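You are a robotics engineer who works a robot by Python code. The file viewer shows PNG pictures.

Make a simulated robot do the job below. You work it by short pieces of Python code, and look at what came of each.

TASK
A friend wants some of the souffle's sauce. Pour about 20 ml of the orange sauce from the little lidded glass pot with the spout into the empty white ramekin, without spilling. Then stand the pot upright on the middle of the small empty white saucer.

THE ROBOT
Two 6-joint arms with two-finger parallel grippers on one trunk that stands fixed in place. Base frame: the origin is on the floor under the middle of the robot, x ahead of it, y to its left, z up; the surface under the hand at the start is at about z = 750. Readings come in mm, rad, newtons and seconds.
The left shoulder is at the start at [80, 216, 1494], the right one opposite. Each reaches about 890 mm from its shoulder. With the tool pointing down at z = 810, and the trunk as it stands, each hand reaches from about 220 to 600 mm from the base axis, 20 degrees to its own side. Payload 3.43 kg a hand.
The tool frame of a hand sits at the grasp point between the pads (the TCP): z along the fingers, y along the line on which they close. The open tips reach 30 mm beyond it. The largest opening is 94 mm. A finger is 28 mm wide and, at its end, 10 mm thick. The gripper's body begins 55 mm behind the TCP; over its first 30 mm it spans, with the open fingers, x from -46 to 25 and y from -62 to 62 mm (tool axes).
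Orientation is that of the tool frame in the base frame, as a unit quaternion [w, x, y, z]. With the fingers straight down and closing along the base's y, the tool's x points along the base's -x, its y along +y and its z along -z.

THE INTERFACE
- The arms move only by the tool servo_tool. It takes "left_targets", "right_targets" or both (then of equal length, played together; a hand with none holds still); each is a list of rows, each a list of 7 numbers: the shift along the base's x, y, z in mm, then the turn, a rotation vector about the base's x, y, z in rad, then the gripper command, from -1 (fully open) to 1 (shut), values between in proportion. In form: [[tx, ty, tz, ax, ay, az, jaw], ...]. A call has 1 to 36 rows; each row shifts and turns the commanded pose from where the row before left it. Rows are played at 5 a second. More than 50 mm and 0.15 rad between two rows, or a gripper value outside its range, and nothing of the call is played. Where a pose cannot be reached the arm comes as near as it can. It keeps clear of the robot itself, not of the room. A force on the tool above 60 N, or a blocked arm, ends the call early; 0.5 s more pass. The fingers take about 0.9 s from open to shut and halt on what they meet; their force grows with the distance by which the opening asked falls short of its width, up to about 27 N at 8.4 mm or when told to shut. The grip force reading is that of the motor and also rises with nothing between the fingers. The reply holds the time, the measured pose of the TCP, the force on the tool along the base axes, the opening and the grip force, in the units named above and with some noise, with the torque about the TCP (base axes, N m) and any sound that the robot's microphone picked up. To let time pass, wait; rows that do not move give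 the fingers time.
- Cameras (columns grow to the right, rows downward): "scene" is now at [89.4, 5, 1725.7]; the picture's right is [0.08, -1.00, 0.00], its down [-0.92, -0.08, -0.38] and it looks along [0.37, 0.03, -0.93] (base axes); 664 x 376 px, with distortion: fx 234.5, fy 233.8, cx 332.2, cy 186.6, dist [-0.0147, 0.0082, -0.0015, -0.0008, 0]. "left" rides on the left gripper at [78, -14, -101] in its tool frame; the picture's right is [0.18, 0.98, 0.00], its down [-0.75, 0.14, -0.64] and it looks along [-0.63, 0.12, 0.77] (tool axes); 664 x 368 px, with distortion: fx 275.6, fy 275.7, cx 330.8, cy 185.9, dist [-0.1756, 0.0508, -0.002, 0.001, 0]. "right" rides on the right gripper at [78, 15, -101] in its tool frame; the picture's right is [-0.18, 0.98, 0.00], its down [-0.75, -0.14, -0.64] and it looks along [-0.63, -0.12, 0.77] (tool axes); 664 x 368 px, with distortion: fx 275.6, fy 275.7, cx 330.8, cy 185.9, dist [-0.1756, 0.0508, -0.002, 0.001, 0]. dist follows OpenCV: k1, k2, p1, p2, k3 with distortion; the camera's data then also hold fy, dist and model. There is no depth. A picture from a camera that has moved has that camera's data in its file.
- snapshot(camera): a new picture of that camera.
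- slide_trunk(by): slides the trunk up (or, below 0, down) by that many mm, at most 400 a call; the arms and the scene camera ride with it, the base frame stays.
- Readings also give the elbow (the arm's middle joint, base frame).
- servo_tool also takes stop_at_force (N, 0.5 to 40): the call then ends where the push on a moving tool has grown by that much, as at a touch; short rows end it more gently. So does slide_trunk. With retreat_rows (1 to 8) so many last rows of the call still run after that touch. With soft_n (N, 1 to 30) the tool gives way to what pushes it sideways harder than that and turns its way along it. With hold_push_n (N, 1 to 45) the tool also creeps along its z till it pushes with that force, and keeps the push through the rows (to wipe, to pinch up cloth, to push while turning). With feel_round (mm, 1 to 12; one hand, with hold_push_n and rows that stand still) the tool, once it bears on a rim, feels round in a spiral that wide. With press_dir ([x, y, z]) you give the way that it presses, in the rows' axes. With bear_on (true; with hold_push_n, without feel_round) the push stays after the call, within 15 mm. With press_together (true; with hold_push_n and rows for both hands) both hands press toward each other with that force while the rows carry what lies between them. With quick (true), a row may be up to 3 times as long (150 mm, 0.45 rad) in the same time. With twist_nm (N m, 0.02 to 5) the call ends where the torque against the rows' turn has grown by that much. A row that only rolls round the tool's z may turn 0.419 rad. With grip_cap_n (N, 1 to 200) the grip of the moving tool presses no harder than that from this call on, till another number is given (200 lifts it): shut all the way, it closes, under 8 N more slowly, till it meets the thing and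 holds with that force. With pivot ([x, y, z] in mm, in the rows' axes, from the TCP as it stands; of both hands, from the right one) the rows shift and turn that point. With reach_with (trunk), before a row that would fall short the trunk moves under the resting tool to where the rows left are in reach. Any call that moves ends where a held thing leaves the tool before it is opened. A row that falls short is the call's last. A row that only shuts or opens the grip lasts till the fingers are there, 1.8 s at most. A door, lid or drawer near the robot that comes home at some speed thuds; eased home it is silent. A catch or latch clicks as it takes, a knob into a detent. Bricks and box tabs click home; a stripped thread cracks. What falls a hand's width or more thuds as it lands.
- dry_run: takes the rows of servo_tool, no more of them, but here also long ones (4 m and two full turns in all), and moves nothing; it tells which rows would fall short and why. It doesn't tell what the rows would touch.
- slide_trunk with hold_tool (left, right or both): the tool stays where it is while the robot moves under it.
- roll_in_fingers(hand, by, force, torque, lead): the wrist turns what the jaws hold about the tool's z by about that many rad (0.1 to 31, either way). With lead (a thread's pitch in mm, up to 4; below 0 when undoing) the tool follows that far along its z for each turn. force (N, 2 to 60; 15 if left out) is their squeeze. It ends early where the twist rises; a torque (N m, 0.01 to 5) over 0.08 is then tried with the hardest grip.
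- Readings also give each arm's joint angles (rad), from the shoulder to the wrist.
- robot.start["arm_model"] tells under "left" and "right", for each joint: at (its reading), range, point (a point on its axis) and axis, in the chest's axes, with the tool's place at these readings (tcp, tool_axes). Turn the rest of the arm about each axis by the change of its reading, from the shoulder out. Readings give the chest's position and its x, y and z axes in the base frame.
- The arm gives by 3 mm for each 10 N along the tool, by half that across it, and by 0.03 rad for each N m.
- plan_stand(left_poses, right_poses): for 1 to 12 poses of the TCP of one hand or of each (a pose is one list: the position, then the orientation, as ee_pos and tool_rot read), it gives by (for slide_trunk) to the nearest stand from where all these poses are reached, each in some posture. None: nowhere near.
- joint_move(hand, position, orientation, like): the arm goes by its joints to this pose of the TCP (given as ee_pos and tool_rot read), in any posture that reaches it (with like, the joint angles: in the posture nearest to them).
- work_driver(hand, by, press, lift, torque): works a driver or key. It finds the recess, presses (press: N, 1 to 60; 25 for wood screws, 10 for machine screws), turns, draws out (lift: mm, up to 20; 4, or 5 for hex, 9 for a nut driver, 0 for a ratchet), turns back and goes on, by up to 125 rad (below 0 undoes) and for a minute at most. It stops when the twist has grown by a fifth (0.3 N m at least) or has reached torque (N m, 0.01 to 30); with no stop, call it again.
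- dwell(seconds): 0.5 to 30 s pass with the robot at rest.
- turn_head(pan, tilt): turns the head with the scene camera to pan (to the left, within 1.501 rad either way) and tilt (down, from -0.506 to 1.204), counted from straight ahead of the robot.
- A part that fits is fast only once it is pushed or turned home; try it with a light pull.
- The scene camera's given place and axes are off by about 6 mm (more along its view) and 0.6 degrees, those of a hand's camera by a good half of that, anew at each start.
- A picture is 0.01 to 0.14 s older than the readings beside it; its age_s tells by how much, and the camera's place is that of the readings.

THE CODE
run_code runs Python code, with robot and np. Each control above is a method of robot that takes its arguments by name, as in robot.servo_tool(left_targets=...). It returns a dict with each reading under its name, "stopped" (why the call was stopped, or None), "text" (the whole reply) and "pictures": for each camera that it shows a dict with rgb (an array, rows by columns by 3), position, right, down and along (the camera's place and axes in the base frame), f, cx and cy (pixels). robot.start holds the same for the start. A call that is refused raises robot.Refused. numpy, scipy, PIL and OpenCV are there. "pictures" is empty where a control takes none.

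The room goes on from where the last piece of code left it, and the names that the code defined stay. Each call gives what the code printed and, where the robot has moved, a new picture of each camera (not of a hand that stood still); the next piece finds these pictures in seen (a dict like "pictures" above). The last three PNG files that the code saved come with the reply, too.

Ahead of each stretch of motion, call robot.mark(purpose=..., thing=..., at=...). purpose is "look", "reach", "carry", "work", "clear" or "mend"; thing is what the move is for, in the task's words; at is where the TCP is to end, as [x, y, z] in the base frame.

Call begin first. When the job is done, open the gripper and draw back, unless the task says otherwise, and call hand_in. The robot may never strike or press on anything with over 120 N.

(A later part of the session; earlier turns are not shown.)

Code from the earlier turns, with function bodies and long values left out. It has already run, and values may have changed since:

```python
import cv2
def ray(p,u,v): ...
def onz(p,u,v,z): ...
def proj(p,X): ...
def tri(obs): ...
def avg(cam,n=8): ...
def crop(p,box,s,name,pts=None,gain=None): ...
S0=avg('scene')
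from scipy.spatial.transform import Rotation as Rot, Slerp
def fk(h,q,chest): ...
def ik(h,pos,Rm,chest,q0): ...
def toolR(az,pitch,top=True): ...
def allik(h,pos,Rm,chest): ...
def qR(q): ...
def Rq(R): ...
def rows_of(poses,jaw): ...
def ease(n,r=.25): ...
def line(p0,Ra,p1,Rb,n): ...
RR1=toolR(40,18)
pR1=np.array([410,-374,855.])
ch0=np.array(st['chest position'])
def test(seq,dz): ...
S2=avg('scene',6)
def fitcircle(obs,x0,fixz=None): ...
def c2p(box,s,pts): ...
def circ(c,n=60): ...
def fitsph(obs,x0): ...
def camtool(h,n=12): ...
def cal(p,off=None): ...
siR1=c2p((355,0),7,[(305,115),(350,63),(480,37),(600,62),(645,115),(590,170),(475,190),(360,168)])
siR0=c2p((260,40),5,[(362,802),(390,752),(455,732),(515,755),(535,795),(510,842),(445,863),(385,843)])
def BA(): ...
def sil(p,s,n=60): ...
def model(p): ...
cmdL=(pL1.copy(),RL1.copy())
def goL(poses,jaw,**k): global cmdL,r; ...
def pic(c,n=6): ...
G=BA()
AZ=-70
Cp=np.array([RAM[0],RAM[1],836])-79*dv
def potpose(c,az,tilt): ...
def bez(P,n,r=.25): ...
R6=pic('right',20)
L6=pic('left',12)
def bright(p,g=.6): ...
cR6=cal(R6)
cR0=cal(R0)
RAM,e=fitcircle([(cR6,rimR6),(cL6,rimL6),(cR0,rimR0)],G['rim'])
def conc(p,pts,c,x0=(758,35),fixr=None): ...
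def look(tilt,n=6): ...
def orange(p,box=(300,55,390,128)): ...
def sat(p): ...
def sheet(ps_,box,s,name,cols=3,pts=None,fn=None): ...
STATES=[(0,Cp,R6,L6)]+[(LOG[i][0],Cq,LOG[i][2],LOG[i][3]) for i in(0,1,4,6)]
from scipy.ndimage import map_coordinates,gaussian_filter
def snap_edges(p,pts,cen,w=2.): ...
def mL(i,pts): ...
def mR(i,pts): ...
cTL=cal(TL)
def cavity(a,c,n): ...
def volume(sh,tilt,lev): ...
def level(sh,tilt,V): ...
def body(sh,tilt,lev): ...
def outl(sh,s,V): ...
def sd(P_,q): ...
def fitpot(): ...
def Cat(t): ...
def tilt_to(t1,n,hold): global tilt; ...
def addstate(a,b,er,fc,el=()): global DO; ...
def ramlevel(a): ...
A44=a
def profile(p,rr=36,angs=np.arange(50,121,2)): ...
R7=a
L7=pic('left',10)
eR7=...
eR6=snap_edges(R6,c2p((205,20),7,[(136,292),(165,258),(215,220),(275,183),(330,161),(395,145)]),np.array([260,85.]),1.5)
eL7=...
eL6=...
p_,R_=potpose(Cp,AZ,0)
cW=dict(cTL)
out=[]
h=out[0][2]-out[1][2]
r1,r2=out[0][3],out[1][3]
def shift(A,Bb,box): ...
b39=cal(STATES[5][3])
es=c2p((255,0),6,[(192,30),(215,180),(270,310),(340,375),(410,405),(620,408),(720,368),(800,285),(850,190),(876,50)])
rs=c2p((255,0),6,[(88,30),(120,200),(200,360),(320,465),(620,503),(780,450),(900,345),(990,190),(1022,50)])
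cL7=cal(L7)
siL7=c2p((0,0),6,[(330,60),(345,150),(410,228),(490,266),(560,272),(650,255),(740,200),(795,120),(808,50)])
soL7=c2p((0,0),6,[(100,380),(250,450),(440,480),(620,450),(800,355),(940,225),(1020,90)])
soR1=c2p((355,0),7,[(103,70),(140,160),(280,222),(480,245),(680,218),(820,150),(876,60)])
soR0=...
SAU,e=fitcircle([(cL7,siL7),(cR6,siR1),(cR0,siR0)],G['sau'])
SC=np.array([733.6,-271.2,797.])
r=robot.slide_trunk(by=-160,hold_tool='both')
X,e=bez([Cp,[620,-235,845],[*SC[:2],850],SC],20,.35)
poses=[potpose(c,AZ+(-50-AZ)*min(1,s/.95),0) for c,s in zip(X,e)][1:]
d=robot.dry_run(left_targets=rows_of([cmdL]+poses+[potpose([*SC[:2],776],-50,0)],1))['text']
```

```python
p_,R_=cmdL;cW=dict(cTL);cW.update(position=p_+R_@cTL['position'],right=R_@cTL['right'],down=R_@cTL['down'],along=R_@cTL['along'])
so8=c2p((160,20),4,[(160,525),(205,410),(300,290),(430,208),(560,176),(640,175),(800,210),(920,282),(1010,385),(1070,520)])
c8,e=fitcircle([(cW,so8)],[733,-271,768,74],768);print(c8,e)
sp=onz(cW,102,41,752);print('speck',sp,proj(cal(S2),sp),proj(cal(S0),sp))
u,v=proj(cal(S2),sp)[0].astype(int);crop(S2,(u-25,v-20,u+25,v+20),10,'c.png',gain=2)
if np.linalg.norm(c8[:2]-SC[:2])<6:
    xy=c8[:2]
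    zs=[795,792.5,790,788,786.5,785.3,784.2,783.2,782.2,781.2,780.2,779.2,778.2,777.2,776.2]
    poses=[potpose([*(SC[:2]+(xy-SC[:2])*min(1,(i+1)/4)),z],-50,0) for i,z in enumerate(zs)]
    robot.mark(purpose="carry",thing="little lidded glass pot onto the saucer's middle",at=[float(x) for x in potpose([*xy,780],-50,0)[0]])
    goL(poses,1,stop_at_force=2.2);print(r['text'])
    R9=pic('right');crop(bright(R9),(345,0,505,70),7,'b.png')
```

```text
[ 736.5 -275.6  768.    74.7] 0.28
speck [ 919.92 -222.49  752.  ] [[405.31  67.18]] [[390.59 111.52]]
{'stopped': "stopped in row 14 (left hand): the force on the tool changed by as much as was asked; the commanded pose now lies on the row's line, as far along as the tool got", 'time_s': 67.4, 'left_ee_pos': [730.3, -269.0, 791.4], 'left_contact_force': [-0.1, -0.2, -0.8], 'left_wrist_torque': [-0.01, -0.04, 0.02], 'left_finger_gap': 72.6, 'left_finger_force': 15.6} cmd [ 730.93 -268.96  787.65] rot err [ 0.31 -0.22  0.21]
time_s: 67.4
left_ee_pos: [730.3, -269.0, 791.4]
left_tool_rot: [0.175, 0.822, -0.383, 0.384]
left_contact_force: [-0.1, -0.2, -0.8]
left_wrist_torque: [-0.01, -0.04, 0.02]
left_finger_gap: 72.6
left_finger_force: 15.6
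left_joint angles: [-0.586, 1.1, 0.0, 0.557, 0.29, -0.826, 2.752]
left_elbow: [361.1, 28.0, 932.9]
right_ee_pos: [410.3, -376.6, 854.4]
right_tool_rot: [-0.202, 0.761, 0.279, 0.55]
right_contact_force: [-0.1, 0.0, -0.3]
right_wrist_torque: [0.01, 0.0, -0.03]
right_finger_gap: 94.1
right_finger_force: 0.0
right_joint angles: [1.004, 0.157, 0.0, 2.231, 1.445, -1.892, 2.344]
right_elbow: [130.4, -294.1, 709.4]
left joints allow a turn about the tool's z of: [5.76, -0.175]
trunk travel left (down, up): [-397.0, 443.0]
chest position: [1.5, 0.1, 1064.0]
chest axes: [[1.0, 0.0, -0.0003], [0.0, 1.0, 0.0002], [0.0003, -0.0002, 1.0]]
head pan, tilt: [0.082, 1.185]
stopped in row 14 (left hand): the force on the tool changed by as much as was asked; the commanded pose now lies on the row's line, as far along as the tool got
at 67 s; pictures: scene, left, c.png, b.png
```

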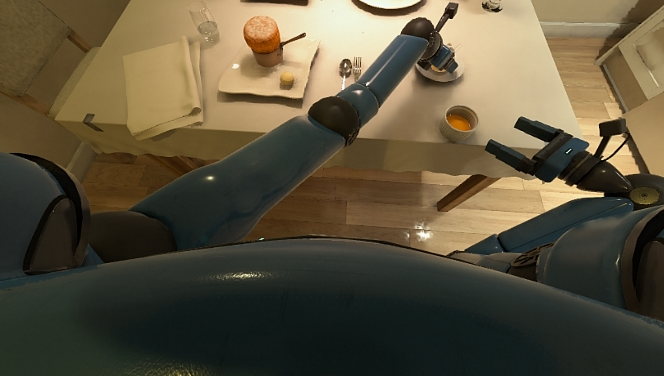

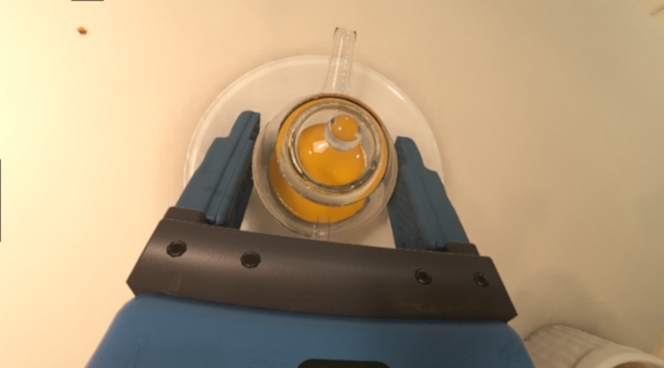

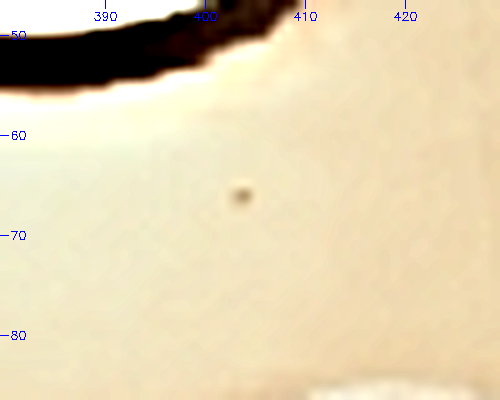

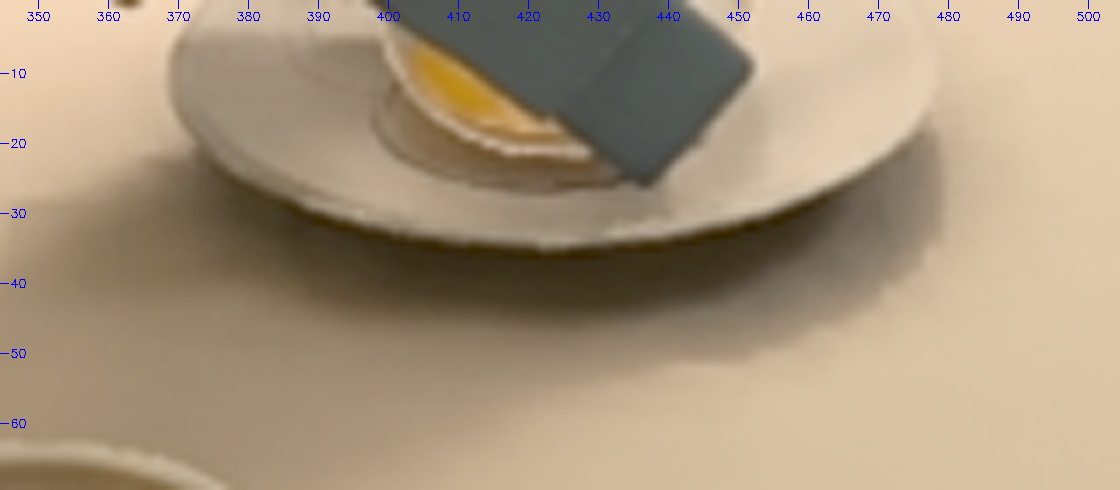

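```python
r=robot.dwell(seconds=1.5);print(r['left_mean force'],r['left_ee_pos'])
cmdL=(np.array([cmdL[0][0],cmdL[0][1],791.4]),cmdL[1])
L9=pic('left')
p_,R_=cmdL;cW=dict(cTL);cW.update(position=p_+R_@cTL['position'],right=R_@cTL['right'],down=R_@cTL['down'],along=R_@cTL['along'])
crop(L9,(160,20,480,260),4,'a.png',proj(cW,circ([*xy,768,74.7],120)),gain=.7)
```

```text
[-0.02, 0.15, -0.4] [730.5, -269.9, 790.9]
at 69 s; pictures: scene, a.png
```

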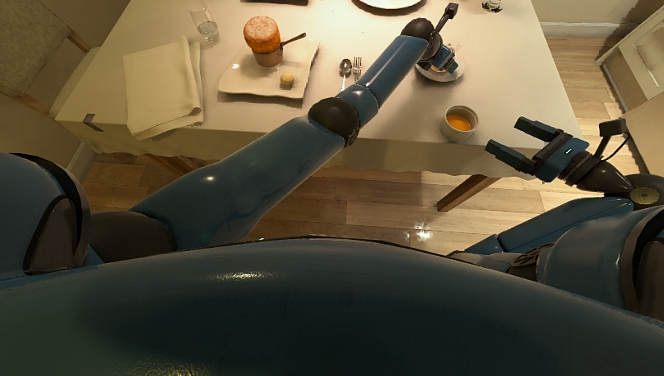

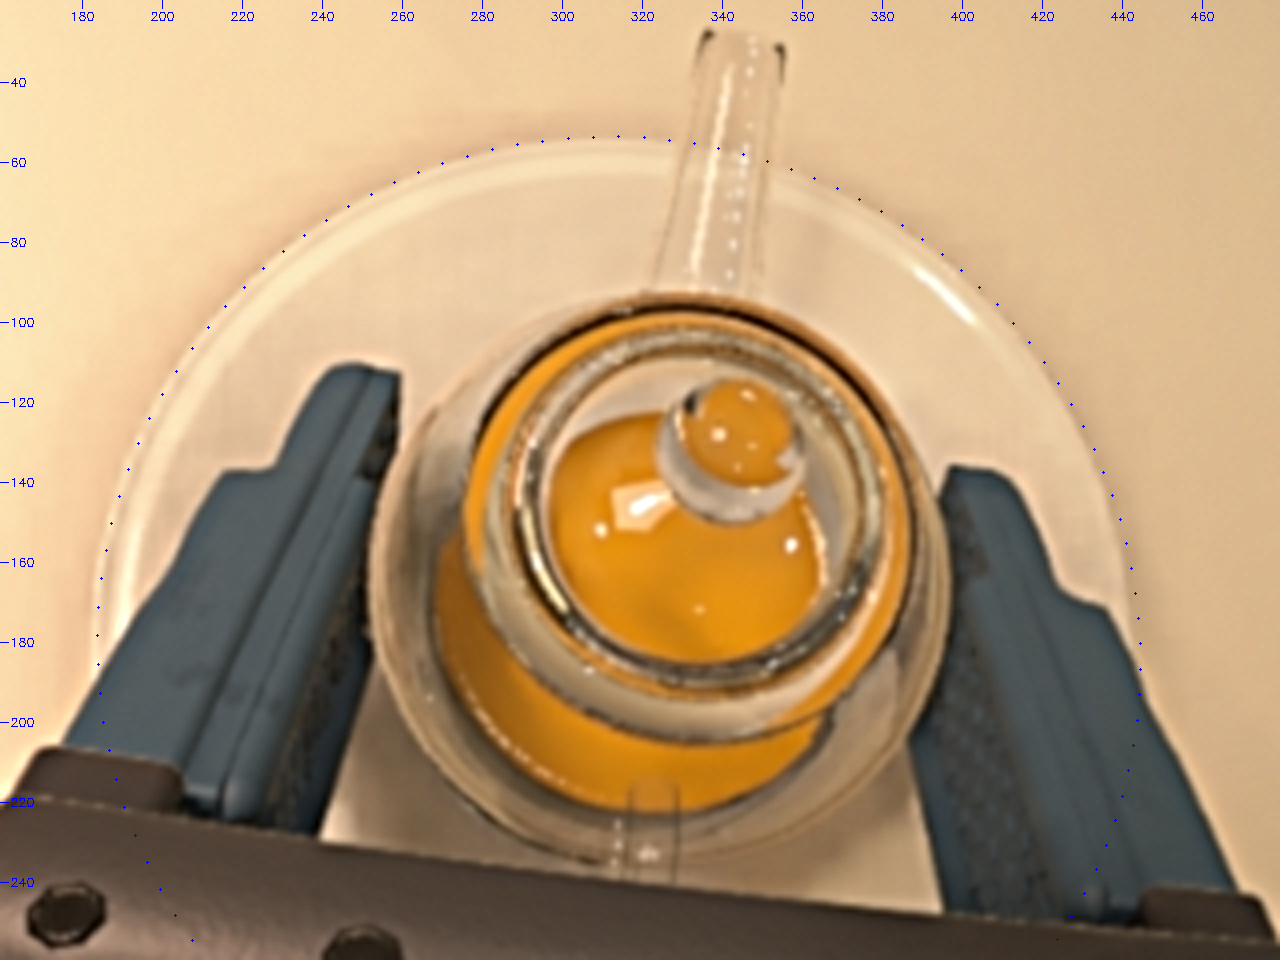

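```python
pe=cmdL[0]-150*cmdL[1][:,2]+[0,0,10]
robot.mark(purpose="clear",thing="little lidded glass pot",at=[float(x) for x in pe])
goL([cmdL]*3,[-0.62,-0.72,-0.72])
if r['left_finger_gap']>78 and not r['stopped']:
    ps_=line(*cmdL,pe,cmdL[1],13)[1:]
    goL(ps_,[-0.72,-0.8,-0.9]+[-1]*10)
    L10=pic('left');R10=pic('right');S10=pic('scene')
    crop(bright(R10),(270,0,505,180),5,'a.png');crop(S10,(180,0,520,170),4,'b.png');crop(L10,(220,0,420,180),5,'c.png')
```

```text
{'stopped': None, 'time_s': 69.9, 'left_ee_pos': [730.1, -267.2, 792.0], 'left_contact_force': [-0.2, -0.1, 1.0], 'left_wrist_torque': [-0.01, 0.01, -0.01], 'left_finger_gap': 80.2, 'left_finger_force': 0.0} cmd [ 730.93 -268.96  791.4 ] rot err [ 0.12 -0.02  0.19]
left_mean force: [-0.11, 0.22, 1.71]
right_mean force: [0.17, 0.03, 0.19]
{'stopped': None, 'time_s': 72.8, 'left_ee_pos': [656.5, -180.7, 898.0], 'left_contact_force': [-0.5, -0.3, 0.3], 'left_wrist_torque': [0.03, 0.01, 0.02], 'left_finger_gap': 93.8, 'left_finger_force': 0.1} cmd [ 657.07 -180.94  897.82] rot err [0.18 0.12 0.22]
at 73 s; pictures: scene, left, a.png, b.png, c.png
```

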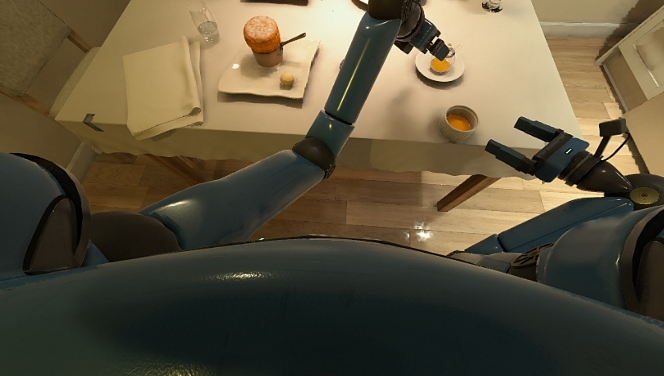

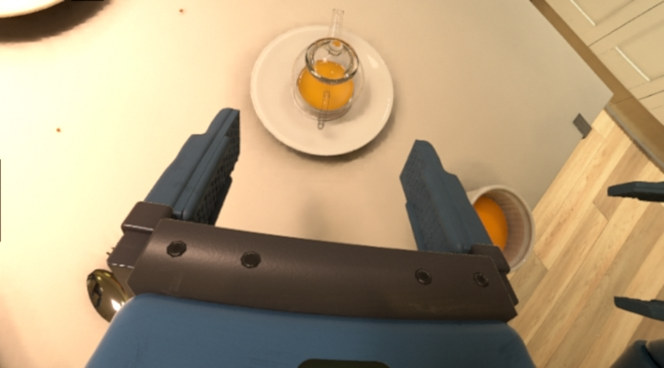

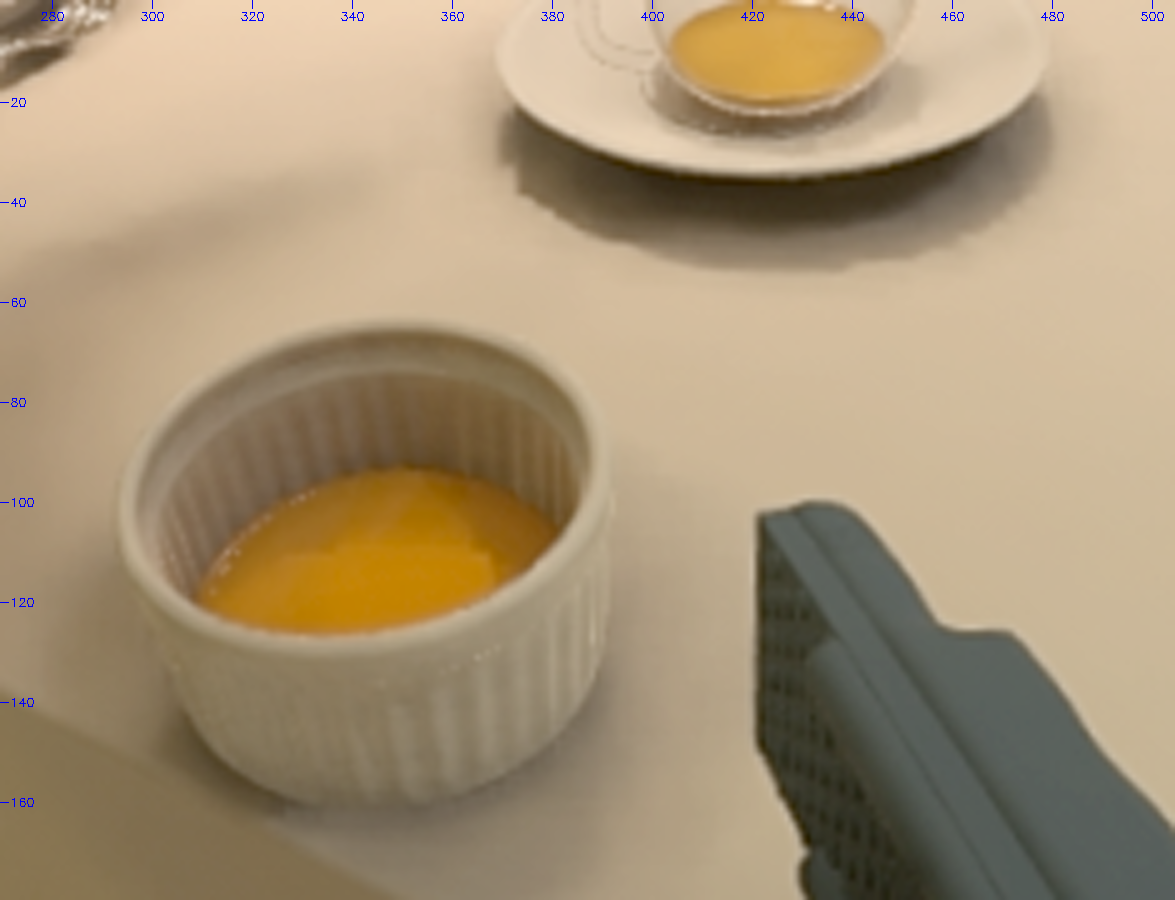

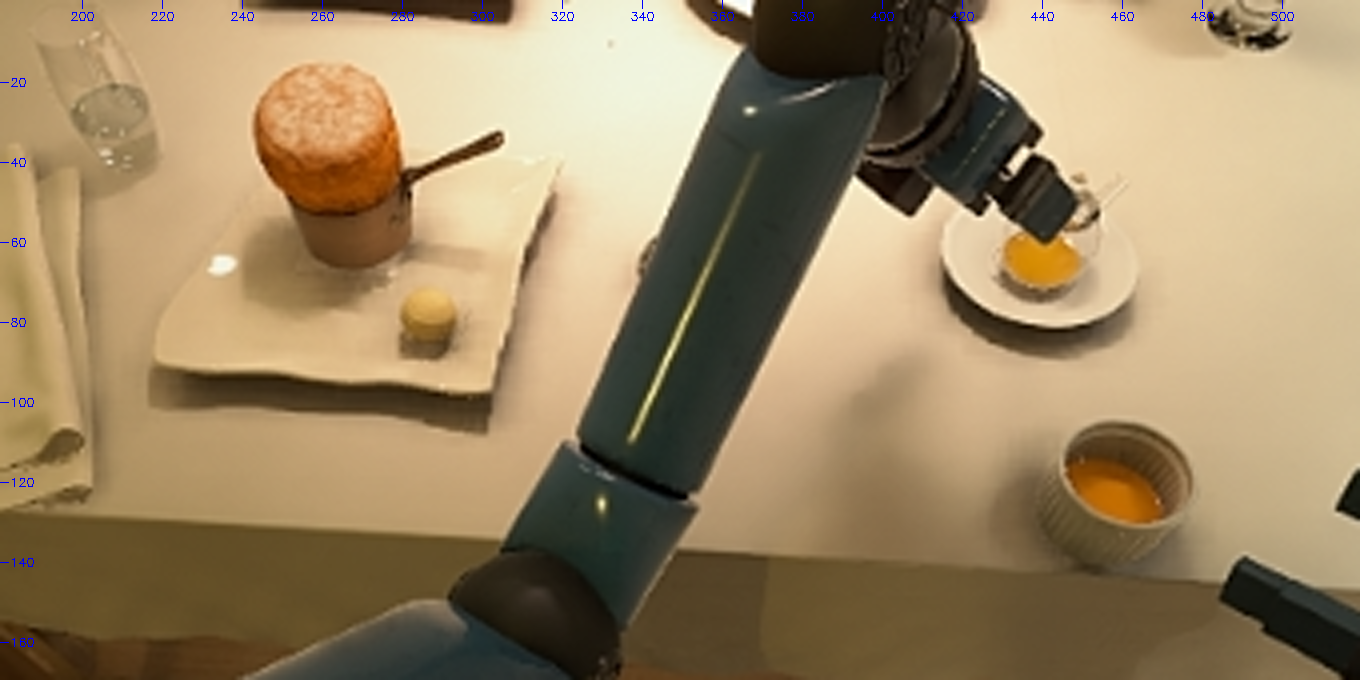

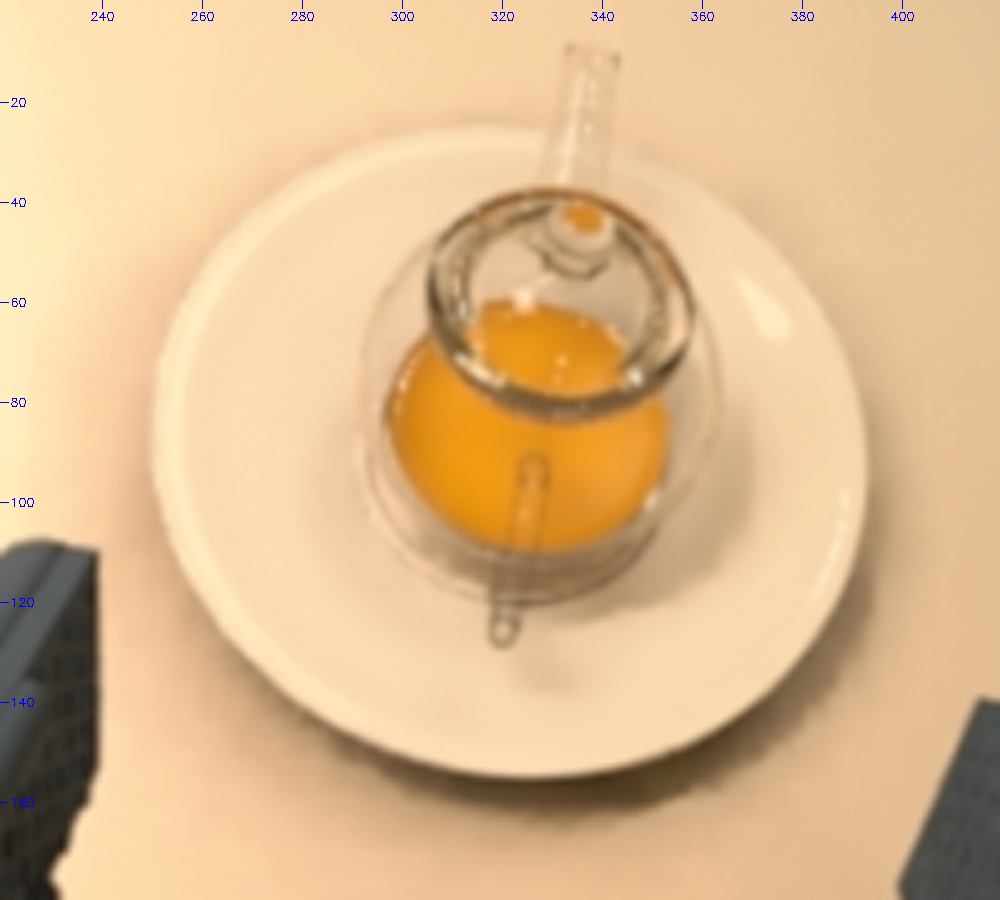

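```python
cL=cal(L10)
s_,_=fitcircle([(cL,c2p((220,0),5,[(152,420),(200,260),(330,155),(480,125),(700,185),(820,310),(868,470),(820,640),(680,750),(530,777),(350,740),(205,600)]))],[735,-275,768,74],768)
l_,_=fitcircle([(cL,c2p((220,0),5,[(428,290),(470,212),(555,187),(650,222),(697,310),(660,393),(565,420),(470,378)]))],[735,-275,809,23],808.5)
print(s_,l_,'offset',np.linalg.norm(s_[:2]-l_[:2]).round(1))
sp=onz(cL,58,130,752);print(sp,proj(cal(S2),sp),'crumb seen at the start at (358.3,70.5)')
```

```text
[ 737.4 -271.8  768.    74.5] [ 737.3 -275.5  808.5   24.1] offset 3.7
[886.12 -35.99 752.  ] [[359.26  70.71]] crumb seen at the start at (358.3,70.5)
at 73 s; pictures: none, as the robot has not moved
```

Request:
hand_in()

```text
Handed in.
```

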